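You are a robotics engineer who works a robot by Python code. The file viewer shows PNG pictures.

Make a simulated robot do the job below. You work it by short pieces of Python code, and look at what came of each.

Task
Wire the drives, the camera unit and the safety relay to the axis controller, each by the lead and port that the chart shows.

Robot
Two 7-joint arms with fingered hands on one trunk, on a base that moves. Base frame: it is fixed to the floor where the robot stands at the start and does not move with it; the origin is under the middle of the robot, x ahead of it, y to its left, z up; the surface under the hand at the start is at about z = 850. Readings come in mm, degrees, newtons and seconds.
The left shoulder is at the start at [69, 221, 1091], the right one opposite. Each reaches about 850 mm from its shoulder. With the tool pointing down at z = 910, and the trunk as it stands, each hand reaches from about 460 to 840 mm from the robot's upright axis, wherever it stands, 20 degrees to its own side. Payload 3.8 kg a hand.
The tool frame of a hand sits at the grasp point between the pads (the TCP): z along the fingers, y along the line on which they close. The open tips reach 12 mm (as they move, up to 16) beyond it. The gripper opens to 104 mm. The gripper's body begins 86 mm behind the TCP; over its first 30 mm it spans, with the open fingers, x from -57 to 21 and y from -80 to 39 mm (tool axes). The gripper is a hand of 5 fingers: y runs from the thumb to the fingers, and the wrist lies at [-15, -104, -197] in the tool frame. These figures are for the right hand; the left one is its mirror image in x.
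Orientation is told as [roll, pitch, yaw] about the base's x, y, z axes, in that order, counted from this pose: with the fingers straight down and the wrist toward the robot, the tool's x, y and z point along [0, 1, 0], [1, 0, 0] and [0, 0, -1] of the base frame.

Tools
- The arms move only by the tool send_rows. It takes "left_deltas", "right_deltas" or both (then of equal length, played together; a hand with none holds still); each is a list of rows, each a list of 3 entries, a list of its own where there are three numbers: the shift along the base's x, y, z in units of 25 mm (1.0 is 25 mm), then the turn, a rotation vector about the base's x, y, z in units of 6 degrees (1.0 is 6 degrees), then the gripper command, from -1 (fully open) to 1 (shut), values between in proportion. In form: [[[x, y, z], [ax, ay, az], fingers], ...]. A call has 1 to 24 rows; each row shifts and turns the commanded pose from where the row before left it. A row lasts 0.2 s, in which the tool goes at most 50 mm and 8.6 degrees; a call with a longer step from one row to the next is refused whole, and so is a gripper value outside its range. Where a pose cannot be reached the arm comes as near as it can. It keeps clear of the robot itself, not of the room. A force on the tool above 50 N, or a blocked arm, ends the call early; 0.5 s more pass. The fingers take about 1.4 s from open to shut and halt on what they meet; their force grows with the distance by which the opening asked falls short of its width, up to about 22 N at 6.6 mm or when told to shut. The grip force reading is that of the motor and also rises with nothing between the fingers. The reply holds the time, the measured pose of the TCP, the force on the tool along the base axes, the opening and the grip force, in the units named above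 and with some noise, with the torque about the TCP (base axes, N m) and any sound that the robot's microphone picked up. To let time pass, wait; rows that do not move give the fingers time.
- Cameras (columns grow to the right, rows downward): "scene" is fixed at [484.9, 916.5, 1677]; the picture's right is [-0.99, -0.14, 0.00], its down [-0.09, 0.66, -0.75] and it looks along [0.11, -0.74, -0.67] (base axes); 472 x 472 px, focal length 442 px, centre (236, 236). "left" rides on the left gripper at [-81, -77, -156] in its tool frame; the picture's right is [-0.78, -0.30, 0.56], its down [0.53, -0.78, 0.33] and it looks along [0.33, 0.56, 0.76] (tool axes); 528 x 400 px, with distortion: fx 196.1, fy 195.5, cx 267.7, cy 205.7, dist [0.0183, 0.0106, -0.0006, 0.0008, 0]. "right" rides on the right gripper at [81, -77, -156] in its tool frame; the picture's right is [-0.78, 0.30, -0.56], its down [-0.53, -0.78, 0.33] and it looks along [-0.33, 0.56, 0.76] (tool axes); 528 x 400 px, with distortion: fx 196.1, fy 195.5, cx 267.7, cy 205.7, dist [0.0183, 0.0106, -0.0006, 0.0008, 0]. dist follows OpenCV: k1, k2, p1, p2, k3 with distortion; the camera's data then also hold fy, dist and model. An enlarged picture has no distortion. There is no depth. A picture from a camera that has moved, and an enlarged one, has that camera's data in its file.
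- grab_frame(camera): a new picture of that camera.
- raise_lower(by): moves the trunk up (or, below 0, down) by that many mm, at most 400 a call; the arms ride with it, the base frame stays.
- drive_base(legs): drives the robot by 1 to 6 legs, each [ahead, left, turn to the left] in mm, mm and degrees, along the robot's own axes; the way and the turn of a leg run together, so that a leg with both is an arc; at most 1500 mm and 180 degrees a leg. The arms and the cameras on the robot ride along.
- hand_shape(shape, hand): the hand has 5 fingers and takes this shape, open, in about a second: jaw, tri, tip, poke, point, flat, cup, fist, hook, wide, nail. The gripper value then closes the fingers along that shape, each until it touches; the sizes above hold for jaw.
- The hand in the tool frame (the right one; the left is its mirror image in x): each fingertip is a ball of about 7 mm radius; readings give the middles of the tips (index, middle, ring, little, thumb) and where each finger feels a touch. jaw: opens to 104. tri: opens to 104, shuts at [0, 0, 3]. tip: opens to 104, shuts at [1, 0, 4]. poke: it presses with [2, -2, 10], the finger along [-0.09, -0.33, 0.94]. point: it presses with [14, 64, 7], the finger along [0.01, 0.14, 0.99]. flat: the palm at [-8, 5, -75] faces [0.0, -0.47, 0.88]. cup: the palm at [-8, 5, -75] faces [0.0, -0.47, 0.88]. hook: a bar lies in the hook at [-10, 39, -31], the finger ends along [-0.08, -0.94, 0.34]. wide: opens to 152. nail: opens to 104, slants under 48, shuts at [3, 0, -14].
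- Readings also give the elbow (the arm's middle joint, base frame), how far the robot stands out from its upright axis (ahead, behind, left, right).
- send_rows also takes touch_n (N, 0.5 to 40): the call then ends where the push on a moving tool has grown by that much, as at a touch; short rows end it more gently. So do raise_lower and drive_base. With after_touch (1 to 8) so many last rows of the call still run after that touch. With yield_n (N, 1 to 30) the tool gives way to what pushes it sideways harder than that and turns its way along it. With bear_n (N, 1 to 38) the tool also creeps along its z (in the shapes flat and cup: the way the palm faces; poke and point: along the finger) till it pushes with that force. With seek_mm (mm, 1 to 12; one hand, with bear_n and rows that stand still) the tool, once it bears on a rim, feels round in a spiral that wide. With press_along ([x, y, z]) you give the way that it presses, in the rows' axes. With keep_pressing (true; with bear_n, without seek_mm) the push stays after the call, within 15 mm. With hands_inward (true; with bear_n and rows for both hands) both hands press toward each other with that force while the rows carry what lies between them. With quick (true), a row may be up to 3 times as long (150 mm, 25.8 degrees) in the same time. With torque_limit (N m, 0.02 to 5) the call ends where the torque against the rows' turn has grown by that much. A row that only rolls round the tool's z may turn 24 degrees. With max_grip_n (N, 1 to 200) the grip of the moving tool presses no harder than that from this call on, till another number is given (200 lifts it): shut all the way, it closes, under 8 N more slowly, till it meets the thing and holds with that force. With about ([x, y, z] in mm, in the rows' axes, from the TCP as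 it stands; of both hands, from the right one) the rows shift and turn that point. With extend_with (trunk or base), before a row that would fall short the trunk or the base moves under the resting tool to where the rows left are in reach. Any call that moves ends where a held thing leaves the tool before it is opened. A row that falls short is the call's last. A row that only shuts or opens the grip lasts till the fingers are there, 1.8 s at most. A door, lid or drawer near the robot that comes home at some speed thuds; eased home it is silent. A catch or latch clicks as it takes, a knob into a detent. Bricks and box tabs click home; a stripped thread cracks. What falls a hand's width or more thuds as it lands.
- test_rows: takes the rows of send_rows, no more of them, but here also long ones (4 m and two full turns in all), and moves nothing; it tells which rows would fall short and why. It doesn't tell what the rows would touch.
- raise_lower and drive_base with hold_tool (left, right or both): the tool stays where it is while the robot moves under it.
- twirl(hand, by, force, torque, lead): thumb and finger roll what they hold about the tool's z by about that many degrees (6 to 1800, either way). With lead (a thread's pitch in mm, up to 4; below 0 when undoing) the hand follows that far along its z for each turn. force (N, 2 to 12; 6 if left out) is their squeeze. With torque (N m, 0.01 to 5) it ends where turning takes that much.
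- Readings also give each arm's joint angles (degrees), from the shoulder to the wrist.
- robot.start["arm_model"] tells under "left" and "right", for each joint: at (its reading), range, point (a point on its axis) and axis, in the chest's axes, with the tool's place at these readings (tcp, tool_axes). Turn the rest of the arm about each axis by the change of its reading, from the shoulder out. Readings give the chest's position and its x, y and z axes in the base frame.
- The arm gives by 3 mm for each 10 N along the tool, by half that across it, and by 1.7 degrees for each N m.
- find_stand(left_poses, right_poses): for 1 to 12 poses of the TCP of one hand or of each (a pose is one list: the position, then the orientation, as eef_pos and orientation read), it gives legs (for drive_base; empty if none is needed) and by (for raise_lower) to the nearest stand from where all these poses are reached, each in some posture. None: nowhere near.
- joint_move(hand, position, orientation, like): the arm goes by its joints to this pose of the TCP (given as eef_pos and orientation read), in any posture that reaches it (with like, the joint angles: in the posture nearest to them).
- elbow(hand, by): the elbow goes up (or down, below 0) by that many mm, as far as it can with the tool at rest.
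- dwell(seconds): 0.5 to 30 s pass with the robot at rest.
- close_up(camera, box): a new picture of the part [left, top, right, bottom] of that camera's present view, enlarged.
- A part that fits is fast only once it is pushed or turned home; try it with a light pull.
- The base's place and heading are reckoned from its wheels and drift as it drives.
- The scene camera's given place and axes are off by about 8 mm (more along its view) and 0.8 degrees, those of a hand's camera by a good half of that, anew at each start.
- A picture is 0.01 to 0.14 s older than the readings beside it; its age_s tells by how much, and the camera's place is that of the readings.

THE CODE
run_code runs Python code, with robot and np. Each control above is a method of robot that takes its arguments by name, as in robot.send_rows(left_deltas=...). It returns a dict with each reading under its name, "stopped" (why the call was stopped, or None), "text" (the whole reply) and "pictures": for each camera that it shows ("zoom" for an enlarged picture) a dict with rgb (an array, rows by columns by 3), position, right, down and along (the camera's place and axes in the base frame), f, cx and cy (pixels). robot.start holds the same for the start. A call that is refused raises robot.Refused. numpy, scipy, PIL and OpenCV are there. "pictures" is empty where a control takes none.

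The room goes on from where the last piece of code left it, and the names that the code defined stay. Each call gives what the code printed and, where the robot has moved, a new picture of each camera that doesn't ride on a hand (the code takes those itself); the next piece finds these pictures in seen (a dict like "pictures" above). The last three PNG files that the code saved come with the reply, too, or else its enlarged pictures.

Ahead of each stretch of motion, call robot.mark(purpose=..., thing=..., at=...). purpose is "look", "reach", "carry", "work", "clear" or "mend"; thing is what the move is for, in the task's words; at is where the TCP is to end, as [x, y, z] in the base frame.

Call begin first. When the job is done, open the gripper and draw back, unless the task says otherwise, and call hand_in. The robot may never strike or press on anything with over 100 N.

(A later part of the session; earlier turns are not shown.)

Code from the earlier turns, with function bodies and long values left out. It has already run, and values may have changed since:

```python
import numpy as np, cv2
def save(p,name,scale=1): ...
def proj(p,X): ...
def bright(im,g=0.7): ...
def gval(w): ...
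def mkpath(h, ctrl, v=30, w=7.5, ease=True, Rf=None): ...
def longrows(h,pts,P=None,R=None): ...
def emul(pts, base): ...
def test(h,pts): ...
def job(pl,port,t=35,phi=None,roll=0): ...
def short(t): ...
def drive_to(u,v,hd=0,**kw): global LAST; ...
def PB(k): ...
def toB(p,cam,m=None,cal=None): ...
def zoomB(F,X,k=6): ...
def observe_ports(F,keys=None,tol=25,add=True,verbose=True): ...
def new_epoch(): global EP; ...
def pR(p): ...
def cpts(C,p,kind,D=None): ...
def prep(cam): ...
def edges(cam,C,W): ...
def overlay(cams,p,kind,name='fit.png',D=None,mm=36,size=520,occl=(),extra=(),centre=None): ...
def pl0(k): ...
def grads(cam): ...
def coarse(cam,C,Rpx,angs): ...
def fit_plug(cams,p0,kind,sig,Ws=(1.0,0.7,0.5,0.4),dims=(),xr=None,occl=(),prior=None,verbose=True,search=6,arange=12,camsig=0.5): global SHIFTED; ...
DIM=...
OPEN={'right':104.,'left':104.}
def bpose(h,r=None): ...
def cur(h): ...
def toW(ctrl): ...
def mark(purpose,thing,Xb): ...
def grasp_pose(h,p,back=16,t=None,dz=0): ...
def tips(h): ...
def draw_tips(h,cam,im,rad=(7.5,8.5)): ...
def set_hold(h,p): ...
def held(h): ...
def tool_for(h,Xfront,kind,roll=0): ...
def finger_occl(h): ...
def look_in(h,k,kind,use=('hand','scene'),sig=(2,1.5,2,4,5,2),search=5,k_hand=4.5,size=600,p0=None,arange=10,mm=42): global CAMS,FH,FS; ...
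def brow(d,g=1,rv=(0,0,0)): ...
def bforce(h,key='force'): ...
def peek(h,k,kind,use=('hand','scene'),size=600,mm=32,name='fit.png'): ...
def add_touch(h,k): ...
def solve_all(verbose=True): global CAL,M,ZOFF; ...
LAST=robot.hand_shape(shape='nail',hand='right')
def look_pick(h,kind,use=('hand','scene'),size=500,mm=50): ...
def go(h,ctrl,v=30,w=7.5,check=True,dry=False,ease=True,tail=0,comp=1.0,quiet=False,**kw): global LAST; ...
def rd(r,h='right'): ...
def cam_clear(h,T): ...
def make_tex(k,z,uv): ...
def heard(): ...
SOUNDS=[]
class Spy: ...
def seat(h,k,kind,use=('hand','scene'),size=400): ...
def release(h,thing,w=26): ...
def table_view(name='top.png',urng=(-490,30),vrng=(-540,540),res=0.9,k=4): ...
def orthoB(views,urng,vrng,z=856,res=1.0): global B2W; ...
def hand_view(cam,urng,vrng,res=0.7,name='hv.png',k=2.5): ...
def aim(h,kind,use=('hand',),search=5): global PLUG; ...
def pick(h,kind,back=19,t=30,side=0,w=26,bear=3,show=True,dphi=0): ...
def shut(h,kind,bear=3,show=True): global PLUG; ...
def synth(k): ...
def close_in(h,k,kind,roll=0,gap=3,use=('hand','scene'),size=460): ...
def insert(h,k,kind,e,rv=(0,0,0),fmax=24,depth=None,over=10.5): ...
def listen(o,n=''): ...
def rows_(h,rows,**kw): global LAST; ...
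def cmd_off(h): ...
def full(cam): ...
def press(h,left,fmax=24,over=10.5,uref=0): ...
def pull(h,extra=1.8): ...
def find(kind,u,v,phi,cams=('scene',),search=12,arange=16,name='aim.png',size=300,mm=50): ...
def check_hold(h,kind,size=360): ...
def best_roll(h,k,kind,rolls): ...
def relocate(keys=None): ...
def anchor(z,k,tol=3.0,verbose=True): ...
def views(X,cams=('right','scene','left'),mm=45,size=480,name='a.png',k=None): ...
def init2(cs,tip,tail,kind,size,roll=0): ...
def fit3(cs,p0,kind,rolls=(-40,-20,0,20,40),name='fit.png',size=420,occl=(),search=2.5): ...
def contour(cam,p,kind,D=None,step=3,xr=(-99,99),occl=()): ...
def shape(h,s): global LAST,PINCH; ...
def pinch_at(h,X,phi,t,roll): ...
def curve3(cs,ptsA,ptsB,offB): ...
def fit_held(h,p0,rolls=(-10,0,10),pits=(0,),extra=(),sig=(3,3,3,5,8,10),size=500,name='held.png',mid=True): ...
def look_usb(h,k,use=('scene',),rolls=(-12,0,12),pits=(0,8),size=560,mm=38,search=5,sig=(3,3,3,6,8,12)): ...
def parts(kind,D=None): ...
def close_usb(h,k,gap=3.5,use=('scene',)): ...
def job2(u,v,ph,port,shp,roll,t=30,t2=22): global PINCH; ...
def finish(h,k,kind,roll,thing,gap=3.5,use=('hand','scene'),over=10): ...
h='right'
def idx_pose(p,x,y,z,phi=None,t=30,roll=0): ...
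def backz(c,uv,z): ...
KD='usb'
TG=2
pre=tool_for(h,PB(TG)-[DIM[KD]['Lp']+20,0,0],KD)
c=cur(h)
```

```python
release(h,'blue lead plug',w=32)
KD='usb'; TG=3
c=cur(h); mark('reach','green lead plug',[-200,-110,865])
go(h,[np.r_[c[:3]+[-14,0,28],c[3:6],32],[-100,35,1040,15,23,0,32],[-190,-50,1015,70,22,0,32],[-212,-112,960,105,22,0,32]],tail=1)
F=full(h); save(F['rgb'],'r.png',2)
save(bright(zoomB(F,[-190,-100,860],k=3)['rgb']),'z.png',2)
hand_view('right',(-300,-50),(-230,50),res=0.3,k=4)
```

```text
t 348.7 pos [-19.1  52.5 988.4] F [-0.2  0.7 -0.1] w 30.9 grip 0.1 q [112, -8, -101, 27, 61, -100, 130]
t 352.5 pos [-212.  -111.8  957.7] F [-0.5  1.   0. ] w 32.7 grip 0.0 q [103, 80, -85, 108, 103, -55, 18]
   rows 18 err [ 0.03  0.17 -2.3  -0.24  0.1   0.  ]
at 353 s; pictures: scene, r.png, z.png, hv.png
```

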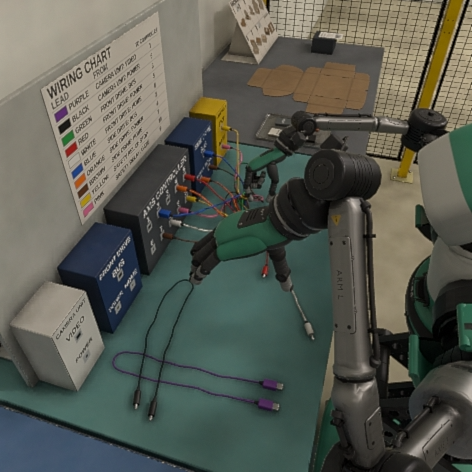

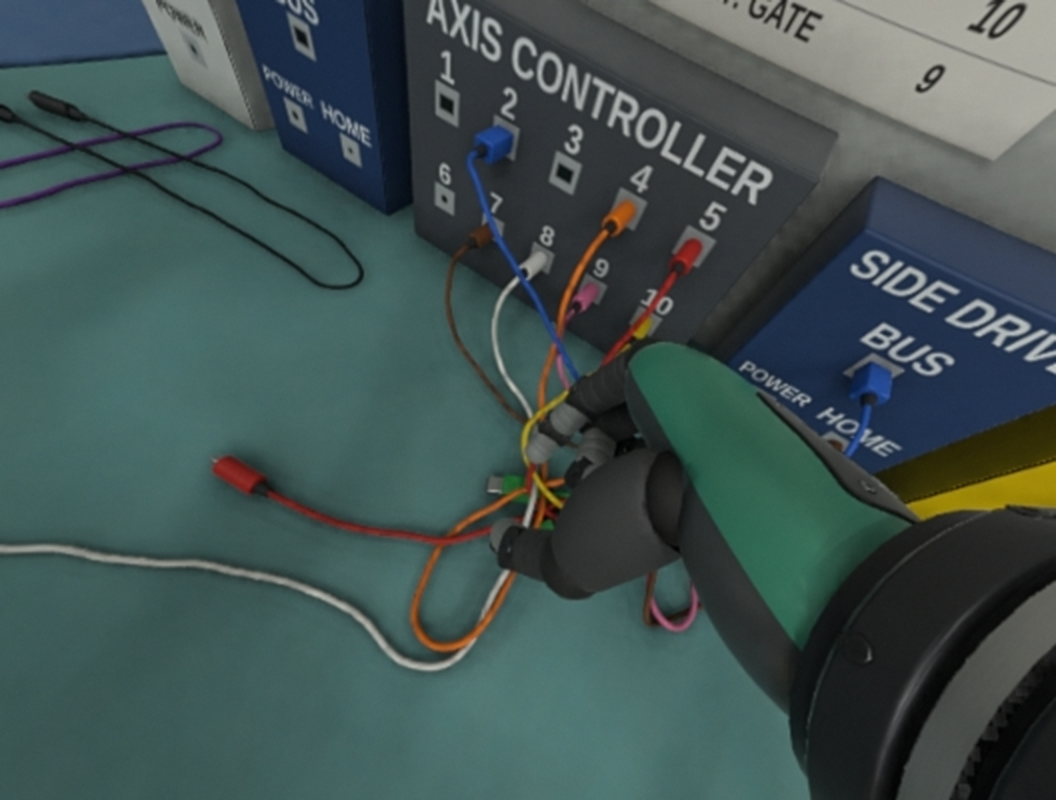

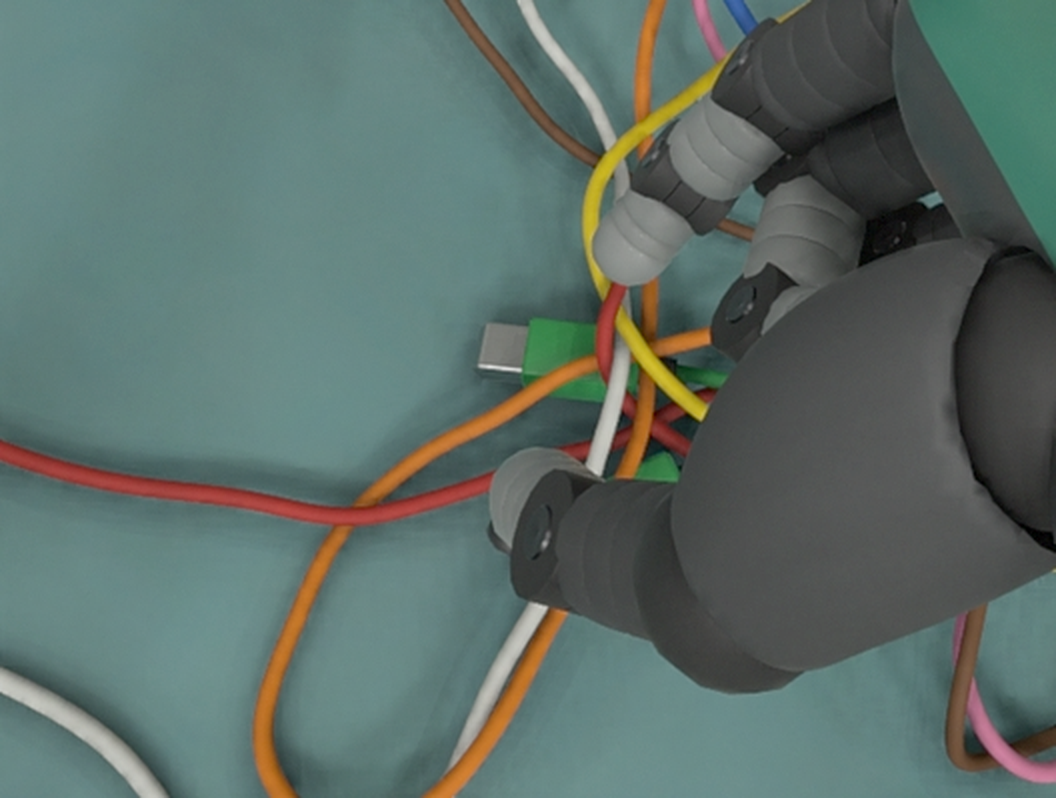

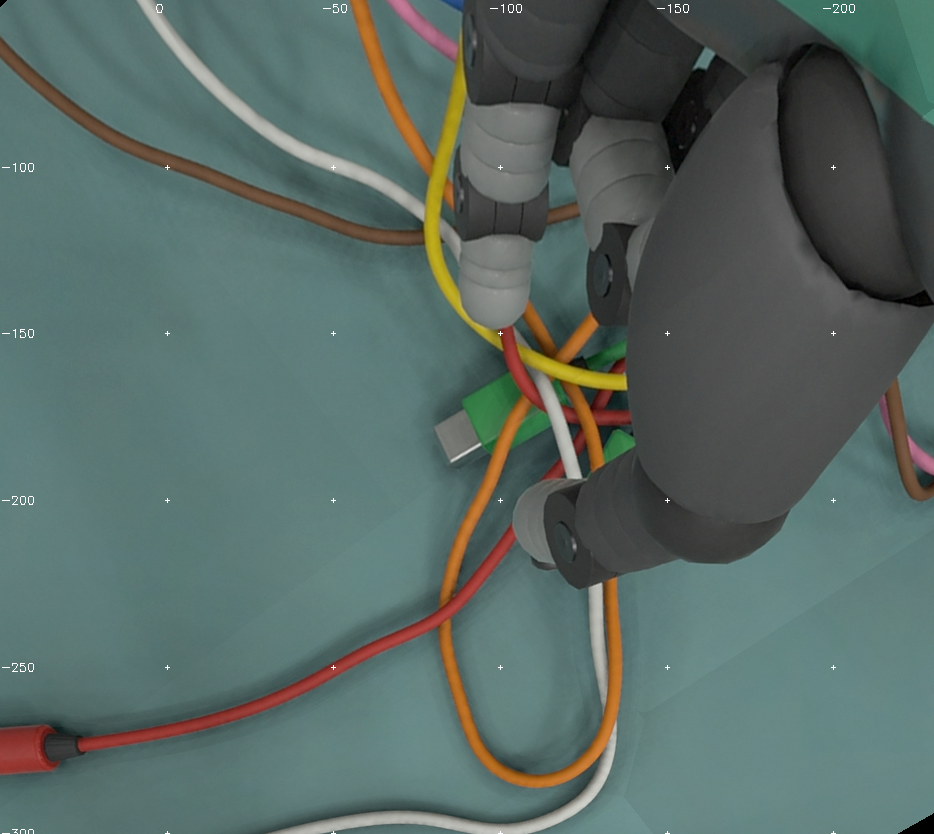

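```python
Z=zoomB(F,[-176,-95,858],k=6)
best=None
for ro in (0,-15,15):
    q=np.array([-176.5,-93,856.5,120,0,ro]); p,_=fit_plug([Z],q,'usb',[5,5,1,8,6,10],camsig=0.1,search=4,arange=10,verbose=False,occl=finger_occl(h))
    C=contour(SHIFTED[0],p,'usb',step=3); dd,w=edges(SHIFTED[0],C,4); s=np.mean(w*(np.abs(dd)<1.2)); print(ro,p,s)
    if best is None or s>best[0]: best=(s,p,SHIFTED)
GA=best[1]; overlay(best[2],GA,'usb',size=800,mm=45,name='aim.png')
```

```text
0 [-179.16  -93.34  856.51  114.92  -14.3    -0.78] 0.5504044
-15 [-179.01  -92.99  856.31  115.86  -11.29   -5.42] 0.40523252
15 [-178.18  -92.93  853.95  115.47  -12.48    3.97] 0.52972597
at 353 s; pictures: aim.png
```

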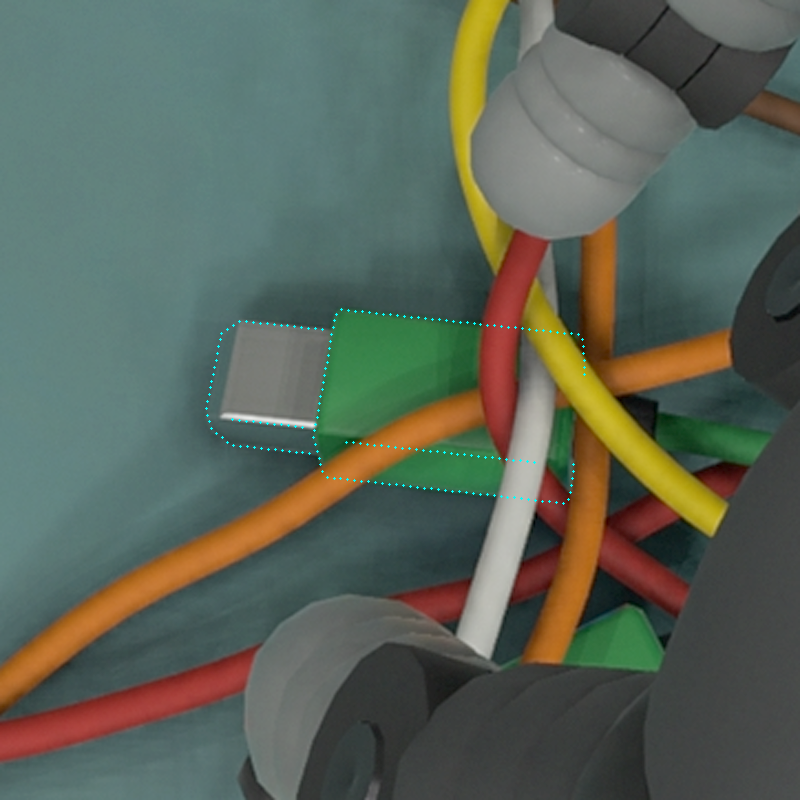

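```python
Z1=Z
a_=np.radians(115); dA=np.array([np.cos(a_),np.sin(a_),0]); nA=np.array([-np.sin(a_),np.cos(a_),0])
X=np.r_[GA[:2],0]+dA*17-nA*2+[0,0,892]
Hh=pinch_at(h,X,115,17,0); c=cur(h)
go(h,[np.r_[Hh[:2],Hh[2]+35,113,18,0,28],np.r_[Hh,26]],v=20,tail=1)
F=full(h); Z2=zoomB(F,GA[:3]-dA*5,k=4.5)
best=None
for ro in (0,-10,10):
    q=GA.copy(); q[5]+=ro; p,_=fit_plug([Z2,Z1],q,'usb',[4,4,3,6,6,10],camsig=[0.1,0.8],search=4,arange=6,verbose=False,occl=finger_occl(h))
    s=0
    for c__ in SHIFTED: C=contour(c__,p,'usb',step=3); dd,w=edges(c__,C,4); s+=np.mean(w*(np.abs(dd)<1.2))
    print(ro,p,s)
    if best is None or s>best[0]: best=(s,p,SHIFTED)
GA=best[1]; overlay(best[2],GA,'usb',size=640,mm=48,name='aim.png'); save(F['rgb'],'r.png',2)
```

```text
t 354.3 pos [-181.7  -77.9  894.3] F [0.4 0.7 0.4] w 28.3 grip 0.1 q [102, 70, -92, 101, 102, -50, 7]
   rows 7 err [ 1.7   0.35 -0.78  0.16 -0.1   0.1 ]
0 [-178.17  -93.88  853.98  109.33  -25.46   -6.2 ] 0.6636319
-10 [-179.17  -93.26  855.74  114.26  -15.31   -7.09] 0.59538245
10 [-178.65  -93.84  854.9   109.44  -25.17   -4.48] 0.6592177
at 354 s; pictures: scene, aim.png, r.png
```

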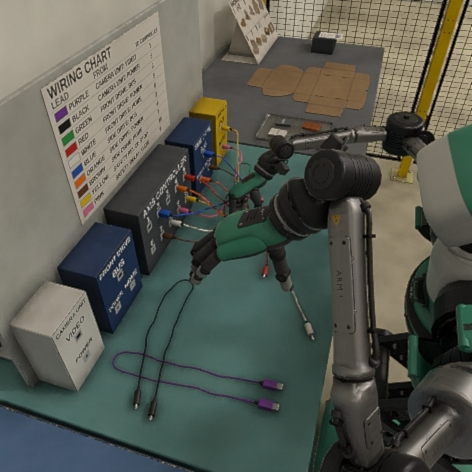

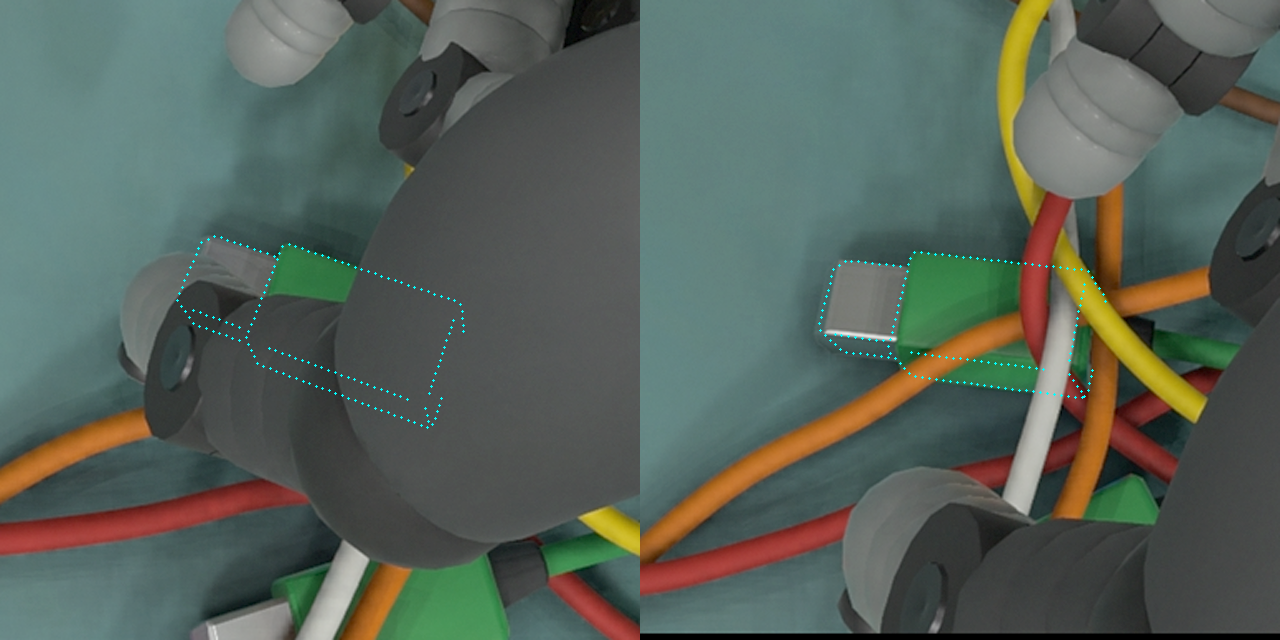

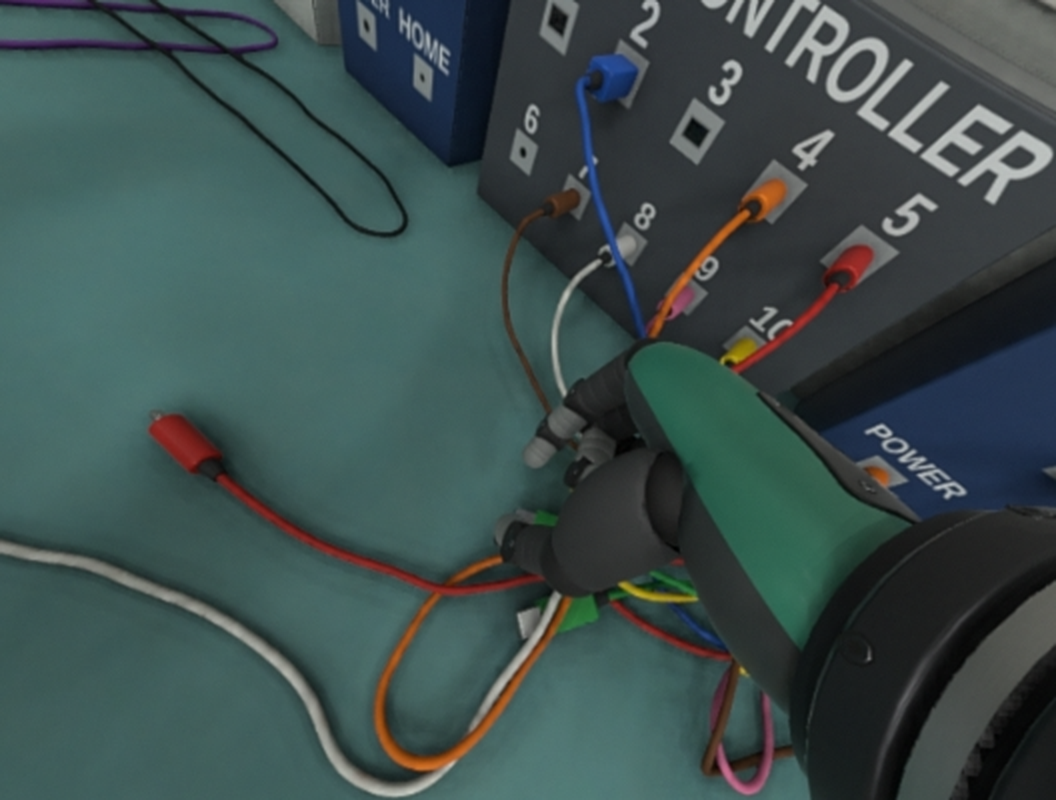

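```python
GA=np.array([-179.1,-93.3,856.2,114.3,-15,-3]); a_=np.radians(GA[3]); dA=np.array([np.cos(a_),np.sin(a_),0]); nA=np.array([-np.sin(a_),np.cos(a_),0])
def inA(P): return np.c_[(P-GA[:3])@dA,(P-GA[:3])@nA,P[:,2]].round(1)
Hh=pinch_at(h,np.r_[GA[:2],0]+dA*14-nA*1.8+[0,0,866],GA[3],16,0)
go(h,[np.r_[Hh[:2],Hh[2]+12,Hh[3:6],24],np.r_[Hh,24]],v=12); g=gval(24)
rows_(h,[brow([0,0,-1.8],g)]*5,touch_n=1.5); print(inA(tips(h)))
F=full(h); Z3=zoomB(F,GA[:3]-dA*5,k=4.5)
p,_=fit_plug([Z3,Z1],GA,'usb',[3,3,2,4,4,8],camsig=[0.1,0.8],search=3,arange=4,occl=finger_occl(h))
overlay(SHIFTED,p,'usb',size=640,mm=48,name='aim.png')
```

```text
t 355.5 pos [-181.   -79.8  866.8] F [ 0.9 -0.5  2.1] w 23.1 grip 0.0 q [99, 70, -93, 101, 99, -46, 8]
   rows 4 err [ 1.16  1.13 -2.3  -0.04  0.   -0.3 ]
t 357.2 pos [-181.9  -80.5  862.5] F [ 0.4 -0.7  2. ] w 24.5 grip 0.1 q [98, 70, -93, 101, 99, -45, 7]
   > stopped in row 5 (right hand): touch as t
[[ 13.8 -21.8 858.9]
 [ -8.6   1.5 905.5]
 [-27.1   5.7 909.2]
 [-38.7   5.6 911.5]
 [ 13.5  18.4 858.9]]
fit [-174.89  -91.33  859.68  114.28  -15.01   -1.86] sd [0.26 0.11 0.52 0.31 0.63 0.44] off [ 0.04 -0.09 -1.18  5.54] inl [(257, 0.18), (250, 0.61)] {}
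at 357 s; pictures: scene, aim.png
```

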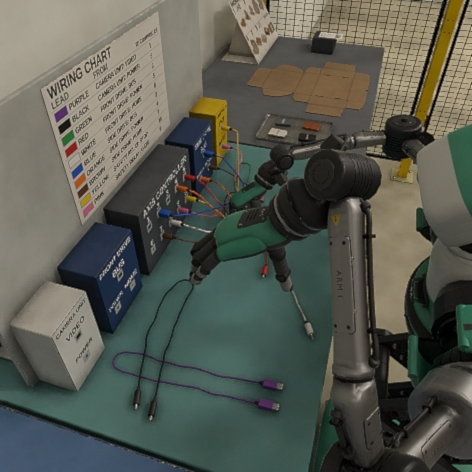

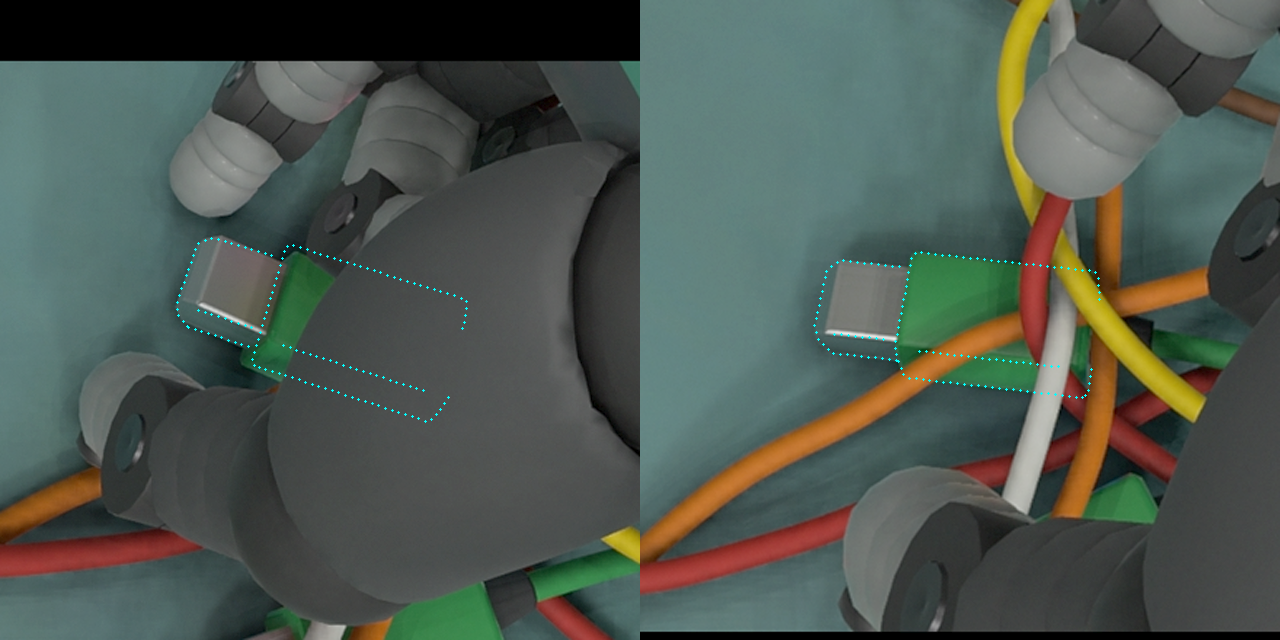

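```python
Zv=np.array([0,0,1.])
rows_(h,[brow(-3*dA+1.0*Zv+0.3*nA,g)]+[brow(-4*dA,g)]*6,touch_n=3); print(inA(tips(h)))
F=full(h); Z3=zoomB(F,GA[:3]-dA*5,k=4.5)
overlay([Z3],GA,'usb',size=800,mm=48,name='aim.png',extra=[tips(h)[0],tips(h)[4]])
```

```text
t 359.1 pos [-171.  -105.3  864.1] F [-1.5  1.1  0.3] w 24.0 grip 0.1 q [97, 70, -92, 97, 103, -47, 1]
[[-13.3 -21.6 860.6]
 [-35.8   1.8 907. ]
 [-53.2   5.6 910. ]
 [-65.9   5.9 912.9]
 [-13.7  17.7 861. ]]
at 359 s; pictures: scene, aim.png
```

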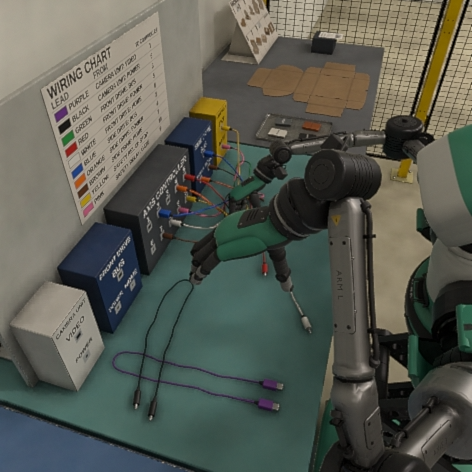

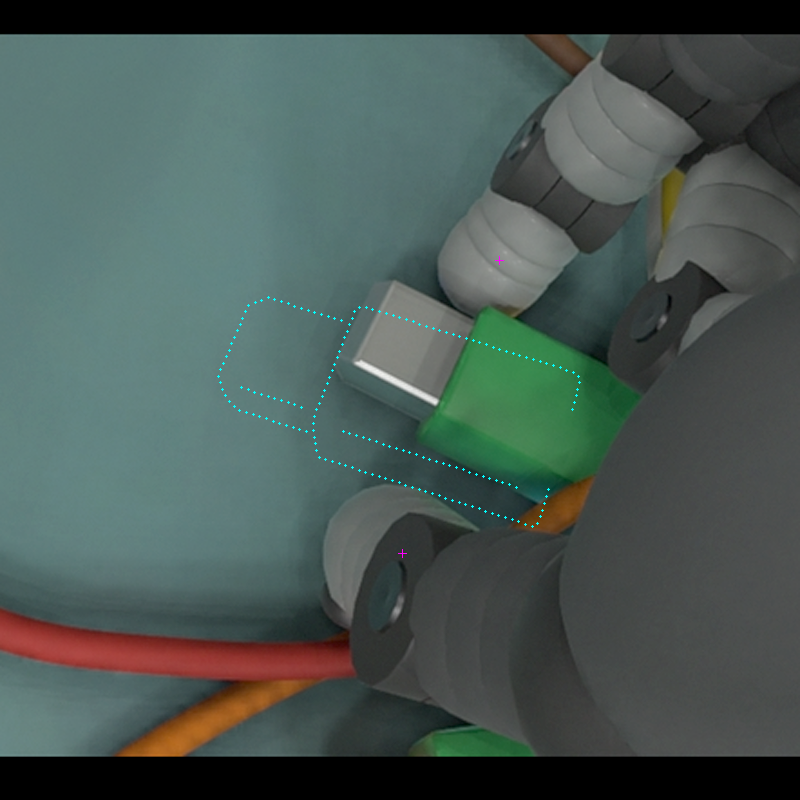

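```python
res=[]; 
for pit in (-15,0,-28):
  for z0 in (857,863):
    q=np.r_[backz(Z3,proj(Z3,GA[:3]-dA*15-nA*5)[0],z0),106,pit,0]; p,_=fit_plug([Z3],q,'usb',[4,4,3,8,8,10],camsig=0.1,search=4,arange=10,verbose=False,occl=finger_occl(h))
    C=contour(SHIFTED[0],p,'usb',step=3,occl=finger_occl(h)); dd,w=edges(SHIFTED[0],C,4); s=np.mean(w*(np.abs(dd)<1.2)); print(pit,z0,p,round(s,2),((tips(h)[[0,4]]-p[:3])@pR(p)).ravel().round(1))
    res.append(overlay(SHIFTED,p,'usb',size=400,mm=30,name=None))
save(np.vstack([np.hstack(res[:3]),np.hstack(res[3:])]),'fit.png')
cs=views(GA[:3]+[0,-30,20],cams=('scene','left'),mm=110,size=700)
```

```text
-15 857 [-166.38 -101.74  853.74  106.49   -8.01   -1.46] 0.46 [  0.5 -13.6   6.6  -5.2  25.3   7.3]
-15 863 [-168.59 -102.08  858.24  110.63   -0.45   -5.72] 0.46 [  0.  -15.8   0.7  -2.9  23.2   5.1]
0 857 [-168.4  -101.99  857.78  108.78   -4.39   -5.97] 0.5 [  0.3 -15.6   1.2  -3.9  23.2   5.4]
0 863 [-168.49 -102.04  858.02  108.65   -4.6    -6.08] 0.5 [  0.4 -15.7   0.9  -3.9  23.1   5.2]
-28 857 [-165.41 -103.21  852.96  103.69  -13.56   -2.44] 0.44 [  1.9 -13.    7.7  -5.6  25.5   8. ]
-28 863 [-165.54 -103.21  853.26  103.02  -14.84   -2.99] 0.44 [  1.9 -13.2   7.4  -6.   25.3   7.8]
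left out of view
at 359 s; pictures: fit.png, a.png
```

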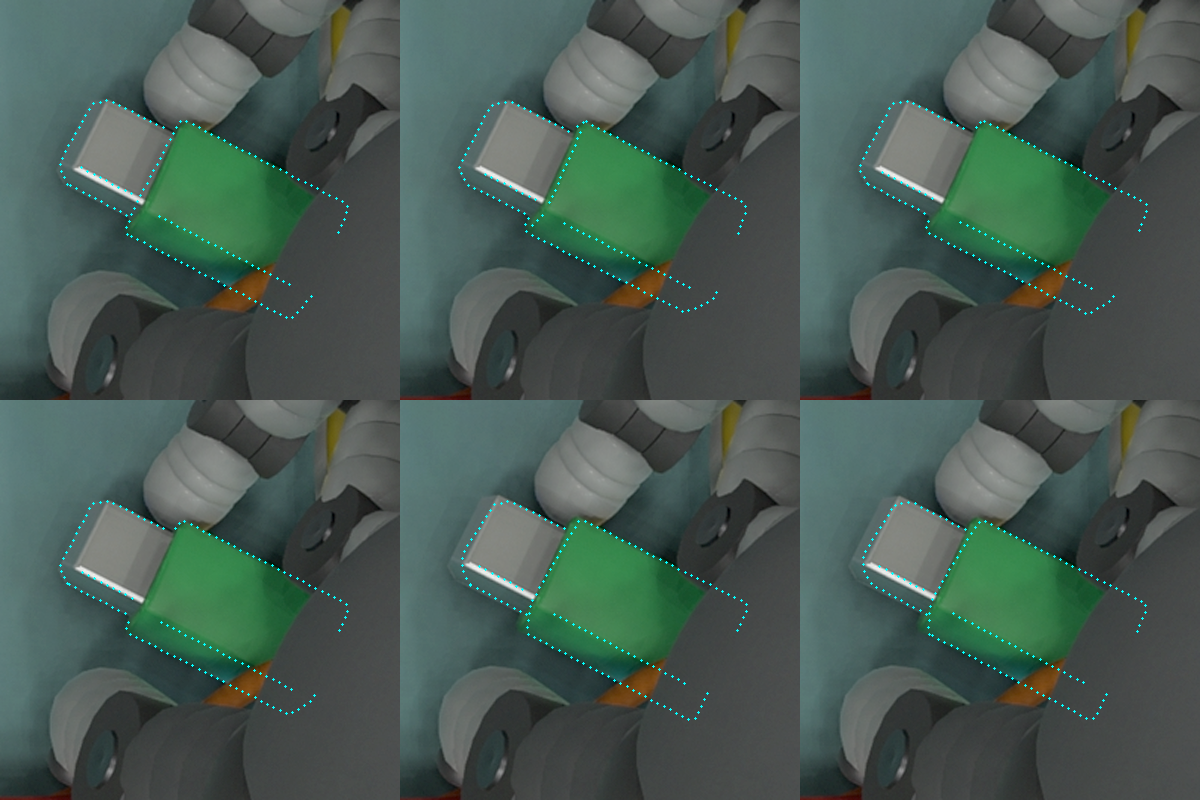

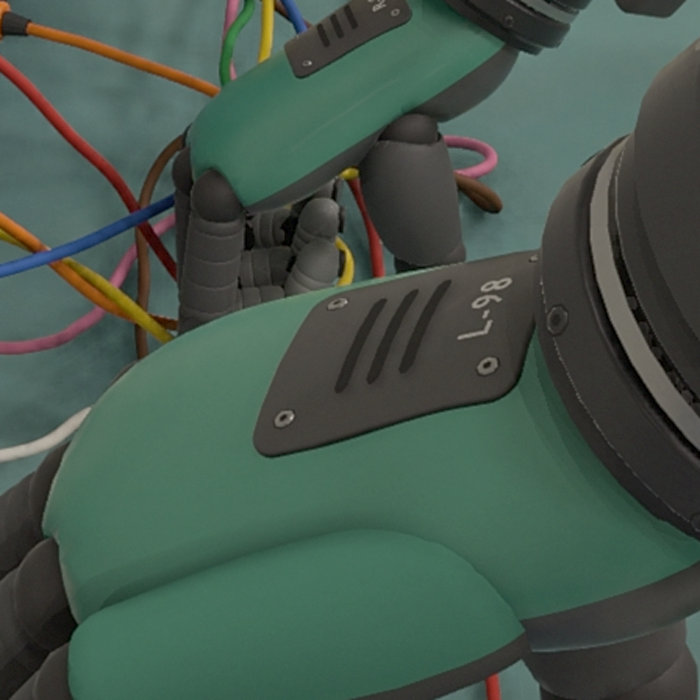

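```python
GA=np.array([-168.2,-102,857.5,108.5,-5,-4]); a_=np.radians(GA[3]); dA=np.array([np.cos(a_),np.sin(a_),0]); nA=np.array([-np.sin(a_),np.cos(a_),0])
m=tips(h)[[0,4]].mean(0); d_=(GA[:3]-dA*6.5)-m; d_[2]=-1.0; print(d_)
rows_(h,[brow(d_/2,g,[0,0,-3]),brow(d_/2,g,[0,0,-3])]); print(inA(tips(h)[[0,4]]))
F=full(h); Z3=zoomB(F,GA[:3]-dA*5,k=4.5)
p,_=fit_plug([Z3],GA,'usb',[5,5,1.5,8,6,8],camsig=0.1,search=7,arange=10,occl=finger_occl(h)); print(((tips(h)[[0,4]]-p[:3])@pR(p)).round(1))
overlay(SHIFTED,p,'usb',size=600,mm=40,name='aim.png',extra=[tips(h)[0],tips(h)[4]])
```

```text
[ 5.65 -3.37 -1.  ]
t 360.0 pos [-167.2 -108.5  863.7] F [-0.8  0.8  0.3] w 23.8 grip 0.2 q [98, 71, -92, 98, 97, -45, 11]
[[ -4.7 -18.6 860.2]
 [ -6.6  21.6 859.9]]
fit [-163.98 -101.64  856.97  108.94   -4.56   -0.82] sd [0.2  0.11 0.4  0.26 0.53 0.42] off [0. 0.] inl [(247, 0.67)] {}
[[ -4.  -14.5   2.7]
 [ -5.7  25.7   2.9]]
at 360 s; pictures: scene, aim.png
```

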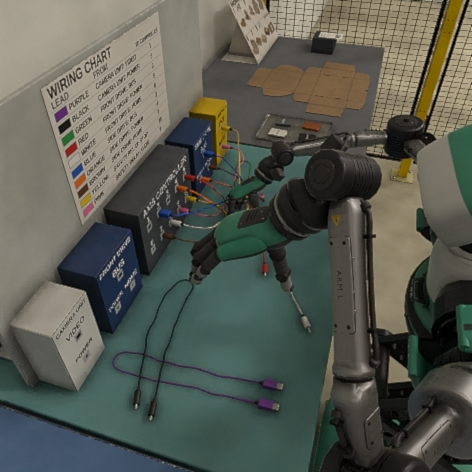

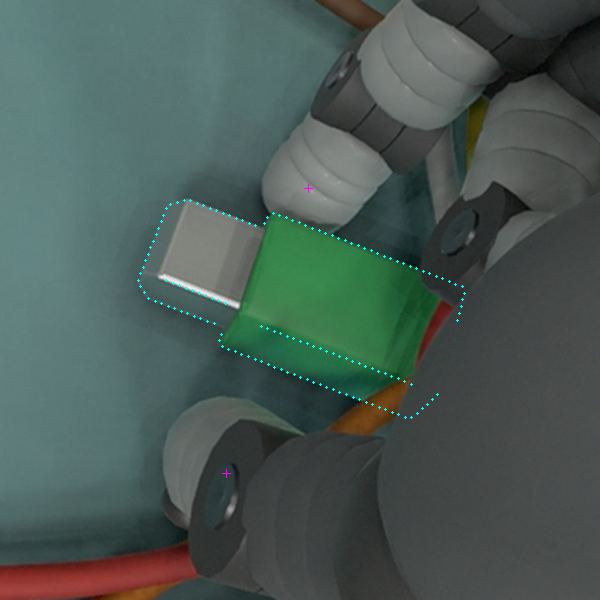

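```python
GA=p.copy()
rv=-nA*1.5   # a little more tilt
rows_(h,[brow(-3.5*dA-1.2*nA+[0,0,-0.3],g,rv)]*3,touch_n=3); print(inA(tips(h)[[0,4]]),cur(h))
F=full(h); Z3=zoomB(F,GA[:3]-dA*5,k=4.5)
p,_=fit_plug([Z3],GA,'usb',[5,5,1.5,8,6,8],camsig=0.1,search=9,arange=10,occl=finger_occl(h)); print(((tips(h)[[0,4]]-p[:3])@pR(p)).round(1))
overlay(SHIFTED,p,'usb',size=600,mm=40,name='aim.png',extra=[tips(h)[0],tips(h)[4]])
```

```text
t 361.2 pos [-159.9 -116.7  863.2] F [-0.7  2.4  0.7] w 26.9 grip 0.0 q [96, 70, -90, 93, 106, -45, 4]
[[-14.2 -17.9 859.2]
 [-15.2  21.3 861.1]] [-159.87 -116.68  863.2   108.36   20.3    -0.3    24.  ]
fit [-158.42 -103.65  858.46  106.47   -4.25   -0.74] sd [0.17 0.11 0.33 0.28 0.6  0.39] off [ 0. -0.] inl [(241, 0.73)] {}
[[-10.1 -13.6  -0.2]
 [-12.6  25.4   2. ]]
at 361 s; pictures: scene, aim.png
```

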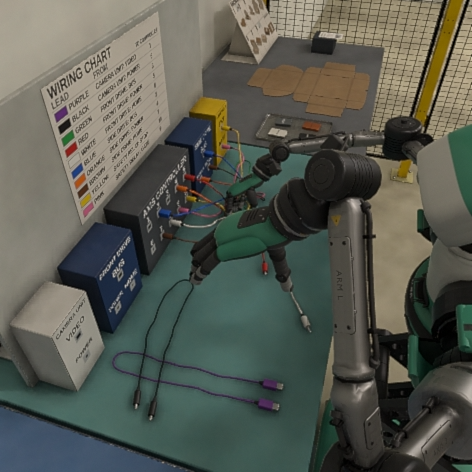

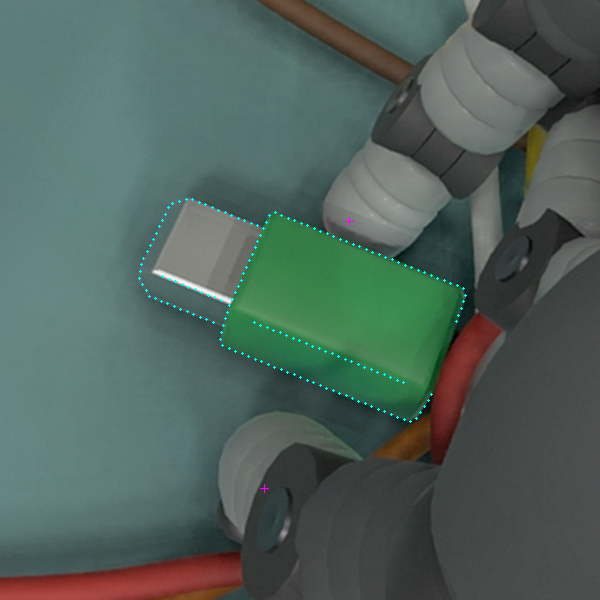

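```python
GA=p.copy()
rows_(h,[brow(-2.2*dA+[0,0,-0.3],g,[0,0,-0.8]),brow(-2.0*dA,gval(22),[0,0,-0.7]),brow(-1.0*nA,gval(17)),brow([0,0,0],1)]); OPEN[h]=0
p=fit_held(h,GA+np.r_[-1.5*dA+1.5*nA,1,0,0],rolls=(0,),sig=(3,3,2,5,6,6),size=600); print(cur(h))
```

```text
t 362.8 pos [-156.9 -120.1  862.9] F [-0.3  0.8  1.1] w 15.3 grip 22.1 q [96, 70, -91, 93, 104, -45, 6]
   > right_touch: [[0.7, 9.1, 2.7], -, -, -, [1.7, -7.4, 1.4]]
  slide 2.1
held [-160.48 -103.13  855.21  108.25   -4.35   -0.2 ] 0.77 tips [-15.8 -11.1   4.3 -15.1  12.6   4.4]
in hand: front [13.58  1.43 13.19] axis [ 0.91 -0.03  0.41]
[-156.93 -120.12  862.9   106.66   20.2    -0.3     0.  ]
at 363 s; pictures: scene, held.png
```

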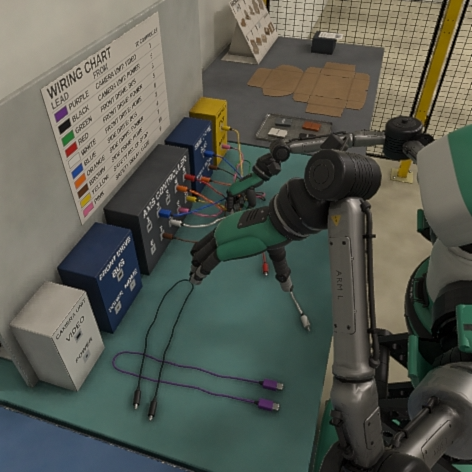

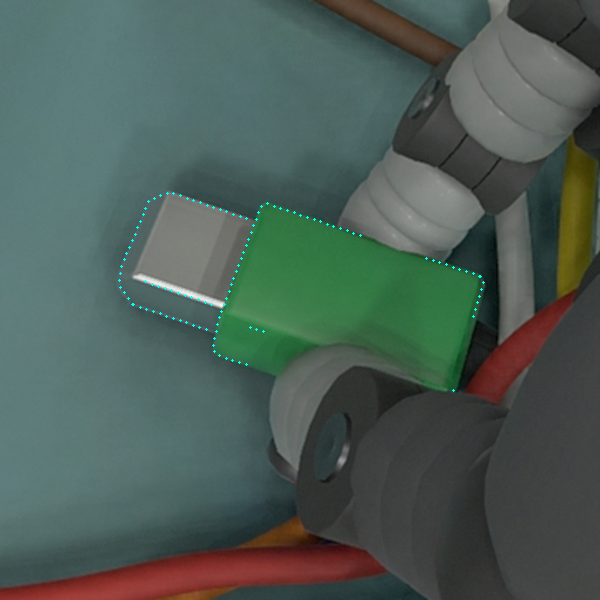

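```python
pre=tool_for(h,PB(TG)-[DIM[KD]['Lp']+20,0,0],KD); pre[5]=0; print(pre)
mark('carry','green lead plug to controller port 3',pre)
c=cur(h)
go(h,[np.r_[c[:3]+dA*30+[0,0,4],c[3:6],0],np.r_[c[:3]+dA*70+[0,0,12],c[3]-3,21,0,0],[-190,-20,895,95,22,0,0]],v=14,touch_n=5,ease=False)
save(full(h)['rgb'],'r.png',2); cs=views(np.array([-150,-90,880.]),cams=('scene',),mm=130,size=700)
```

```text
[-50.69   1.93 991.45  -1.61  24.54   0.     0.  ]
t 368.2 pos [-190.3  -21.9  892.7] F [ 0.4 -0.8 -0.2] w 14.6 grip 22.2 q [102, 69, -94, 114, 76, -46, 53]
   > right_touch: [[0.8, 9.2, 3.4], -, -, -, [1.4, -6.7, 2.1]]
   rows 9 err [-0.35 -1.9  -2.3  -0.04  0.3   0.3 ]
at 369 s; pictures: scene, r.png, a.png
```

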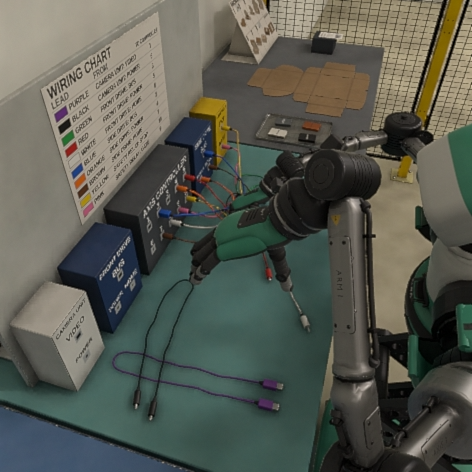

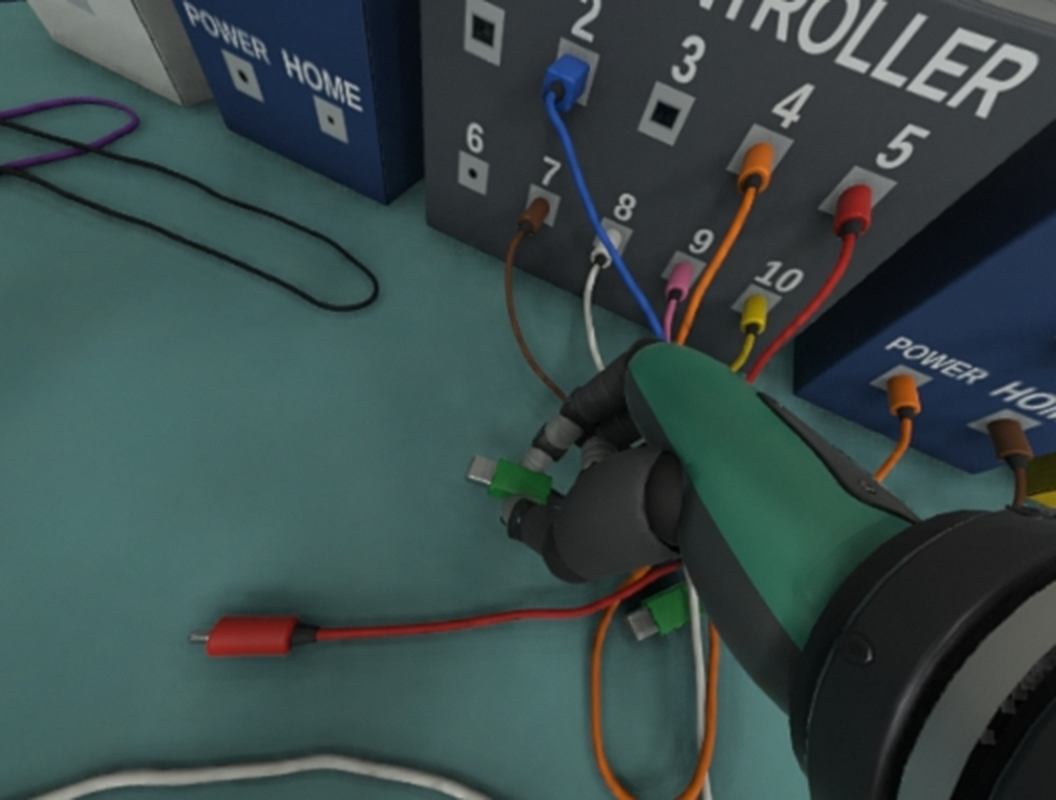

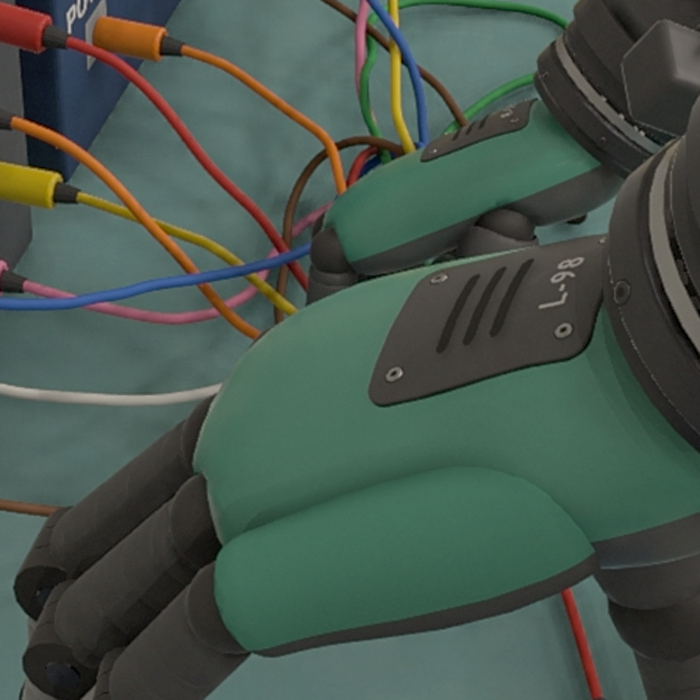

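```python
go(h,[[-195,0,945,80,23,0,0],[-165,12,1000,35,24,0,0],np.r_[pre[:3]+[-45,2,14],pre[3]+3,pre[4:6],0],pre],tail=1)
p,e=look_usb(h,TG)
for du in (6,9,12,15):
    print(du,short(test(h,toW([tool_for(h,PB(TG)-[17,0,0],'usb'),tool_for(h,PB(TG)+[du,0,0],'usb')])))[:200])
```

```text
t 374.9 pos [-51.6   2.1 989.9] F [-0.2 -0.3 -0.7] w 14.2 grip 22.0 q [110, 15, -92, 62, 55, -107, 140]
   > right_touch: [[0.1, 8.9, 3.3], -, -, -, [-0.3, -6.7, 2.4]]
   rows 17 err [-0.93  0.19 -1.55  0.07  0.06 -0.2 ]
  anchor right [-0.2  -0.81] mm, score 0.87
tip-hole [-22.41   2.11   2.69] yaw,pitch,roll [1.65 5.11 1.49] [0.78 0.59]
in hand: front [13.51 -0.07  9.79] axis [ 0.94 -0.06  0.33]
tips [-14.7 -12.5   1.8 -14.2  11.    2.6]
6 every row is in reach
9 every row is in reach
12 right hand would fall short: row 2 (row 2: the arm is stretched; short by 5.0 mm and 0.0 degrees; the last pose is in reach with the trunk moved by -50.0 mm; with extend_with the robot looks for a pla
15 right hand would fall short: row 2 (row 2: the arm is stretched; short by 8.0 mm and 0.0 degrees; the last pose is in reach with the trunk moved by -50.0 mm; with extend_with the robot looks for a pla
at 375 s; pictures: scene, fit.png
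```

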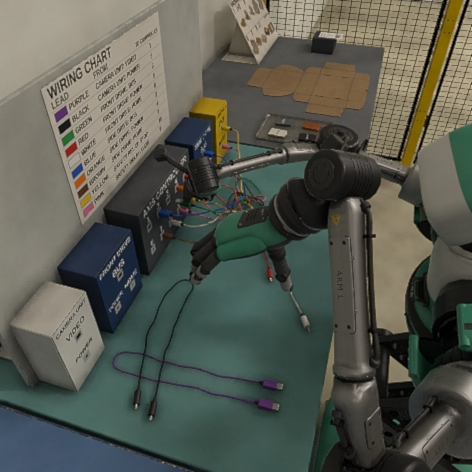

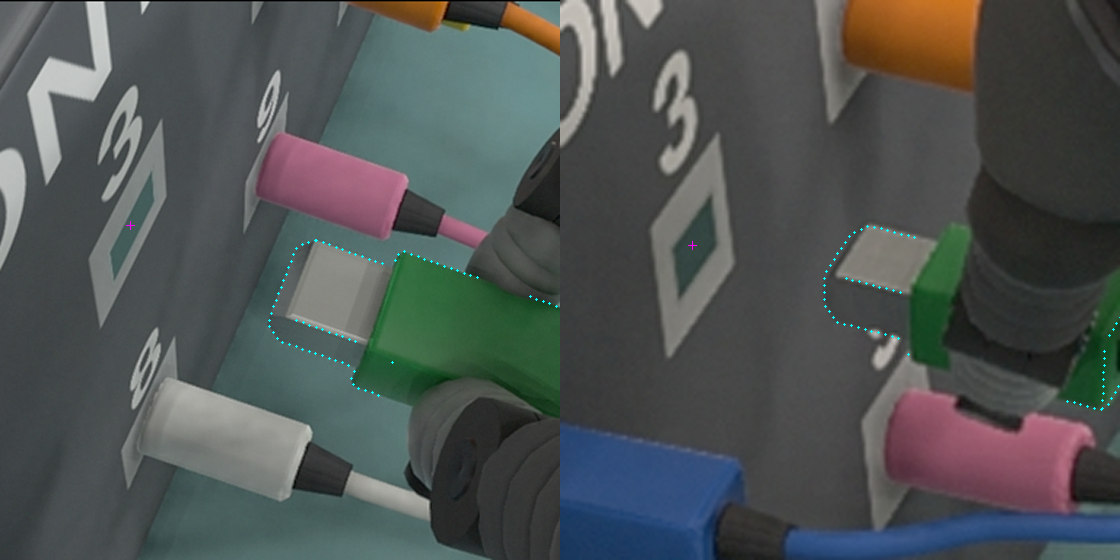

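```python
PRV=0
def press(h,left,fmax=24,over=10.5,uref=0):
    sv=0.12 if h=='right' else -0.12; n0=len(SOUNDS); F=bforce(h)
    L=left+over-max(0,-F[0])/1.8; lat=np.clip(F[1:]/2.5,-1.5,1.5)*(np.abs(F[1:])>1.2); rv=[0,-PRV/4,0]
    rows_(h,[brow([L/4,sv*over*0.25+lat[0],lat[1]],1,rv),brow([L/4,sv*over*0.45,0],1,rv),brow([L/4,sv*over*0.2,0],1,rv),brow([L/4,sv*over*0.1,0],1,rv)],touch_n=fmax)
    print('   in by',round(bpose(h)[0][0]-uref,1),LAST[h+'_fingertips'][0],LAST[h+'_fingertips'][4]); cmd_off(h); return len(SOUNDS)>n0
PRV=2.5
ok,e=finish(h,TG,KD,0,'green lead plug into controller port 3')
PRV=0
```

```text
camera clear 94.8 right hand would fall short: row 2 (row 2: the arm is stretched; short by 5.0 mm and 0.0 degrees; the last pose is in reach with the trunk moved by -50.0 mm; with extend_with the robot looks for a place from which the rows are in reach)
t 376.6 pos [-32.5  -0.2 988.1] F [-1.  -0.5 -1.1] w 13.1 grip 21.7 q [110, 5, -93, 43, 56, -106, 130]
   > right_touch: [[0.4, 9.6, 2.4], -, -, -, [0.7, -6.4, 1.8]]
   rows 6 err [-0.14 -1.22 -1.68  0.22 -0.08  0.17]
  anchor right [ 0.02 -1.28] mm, score 0.61
tip-hole [-4.37 -1.24 -0.98] yaw,pitch,roll [-0.75  1.19 -0.21] [0.65 0.55]
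in hand: front [12.98 -0.09  9.12] axis [ 0.95 -0.04  0.31]
tips [-14.6 -12.2   2.  -13.2  12.3   3.2]
t 379.3 pos [-24.8   1.7 990.1] F [-4.2 -2.3 -1.1] w 12.8 grip 22.1 q [110, 1, -93, 35, 55, -104, 126]
   > right_touch: [[0.1, 9.9, 3.2], -, -, -, [0.4, -6.2, 2.1]]
   in by 3.3
   SOUND rows heard: snap
t 380.7 pos [ -9.6   0.6 991.6] F [-16.5  -2.6  -1.2] w 12.0 grip 21.9 q [109, -4, -94, 25, 53, -99, 124]
   > right_touch: [[0.1, 10.6, 4.6], -, -, -, [-5.7, -3.6, 1.1]]
   > heard: snap
   in by 18.5 [-0.9, 15.8, 3.6] [-5.4, -8.6, 0.9]
t 381.8 pos [-14.1   1.1 988.9] F [ 4.5 -1.6  0.8] w 12.0 grip 22.6 q [110, 1, -93, 36, 53, -102, 128]
   > right_touch: [[0.0, 10.8, 3.8], -, -, -, [-2.2, -4.4, 2.3]]
   pull: L 10.3 moved -4.5 F [ 4.5 -1.6  0.8]
fit [ -0.16   0.29 984.81  -1.29  -1.26  -0.14] sd [0.25 0.23 0.25 0.38 0.68 1.03] off [ 0.13 -0.12 -0.01  0.05] inl [(85, 0.73), (43, 0.7)] {}
   seat [-0.16  0.29 -0.27 -1.29 -1.26 -0.14]
OK
at 382 s; pictures: scene, near.png, fit.png
```

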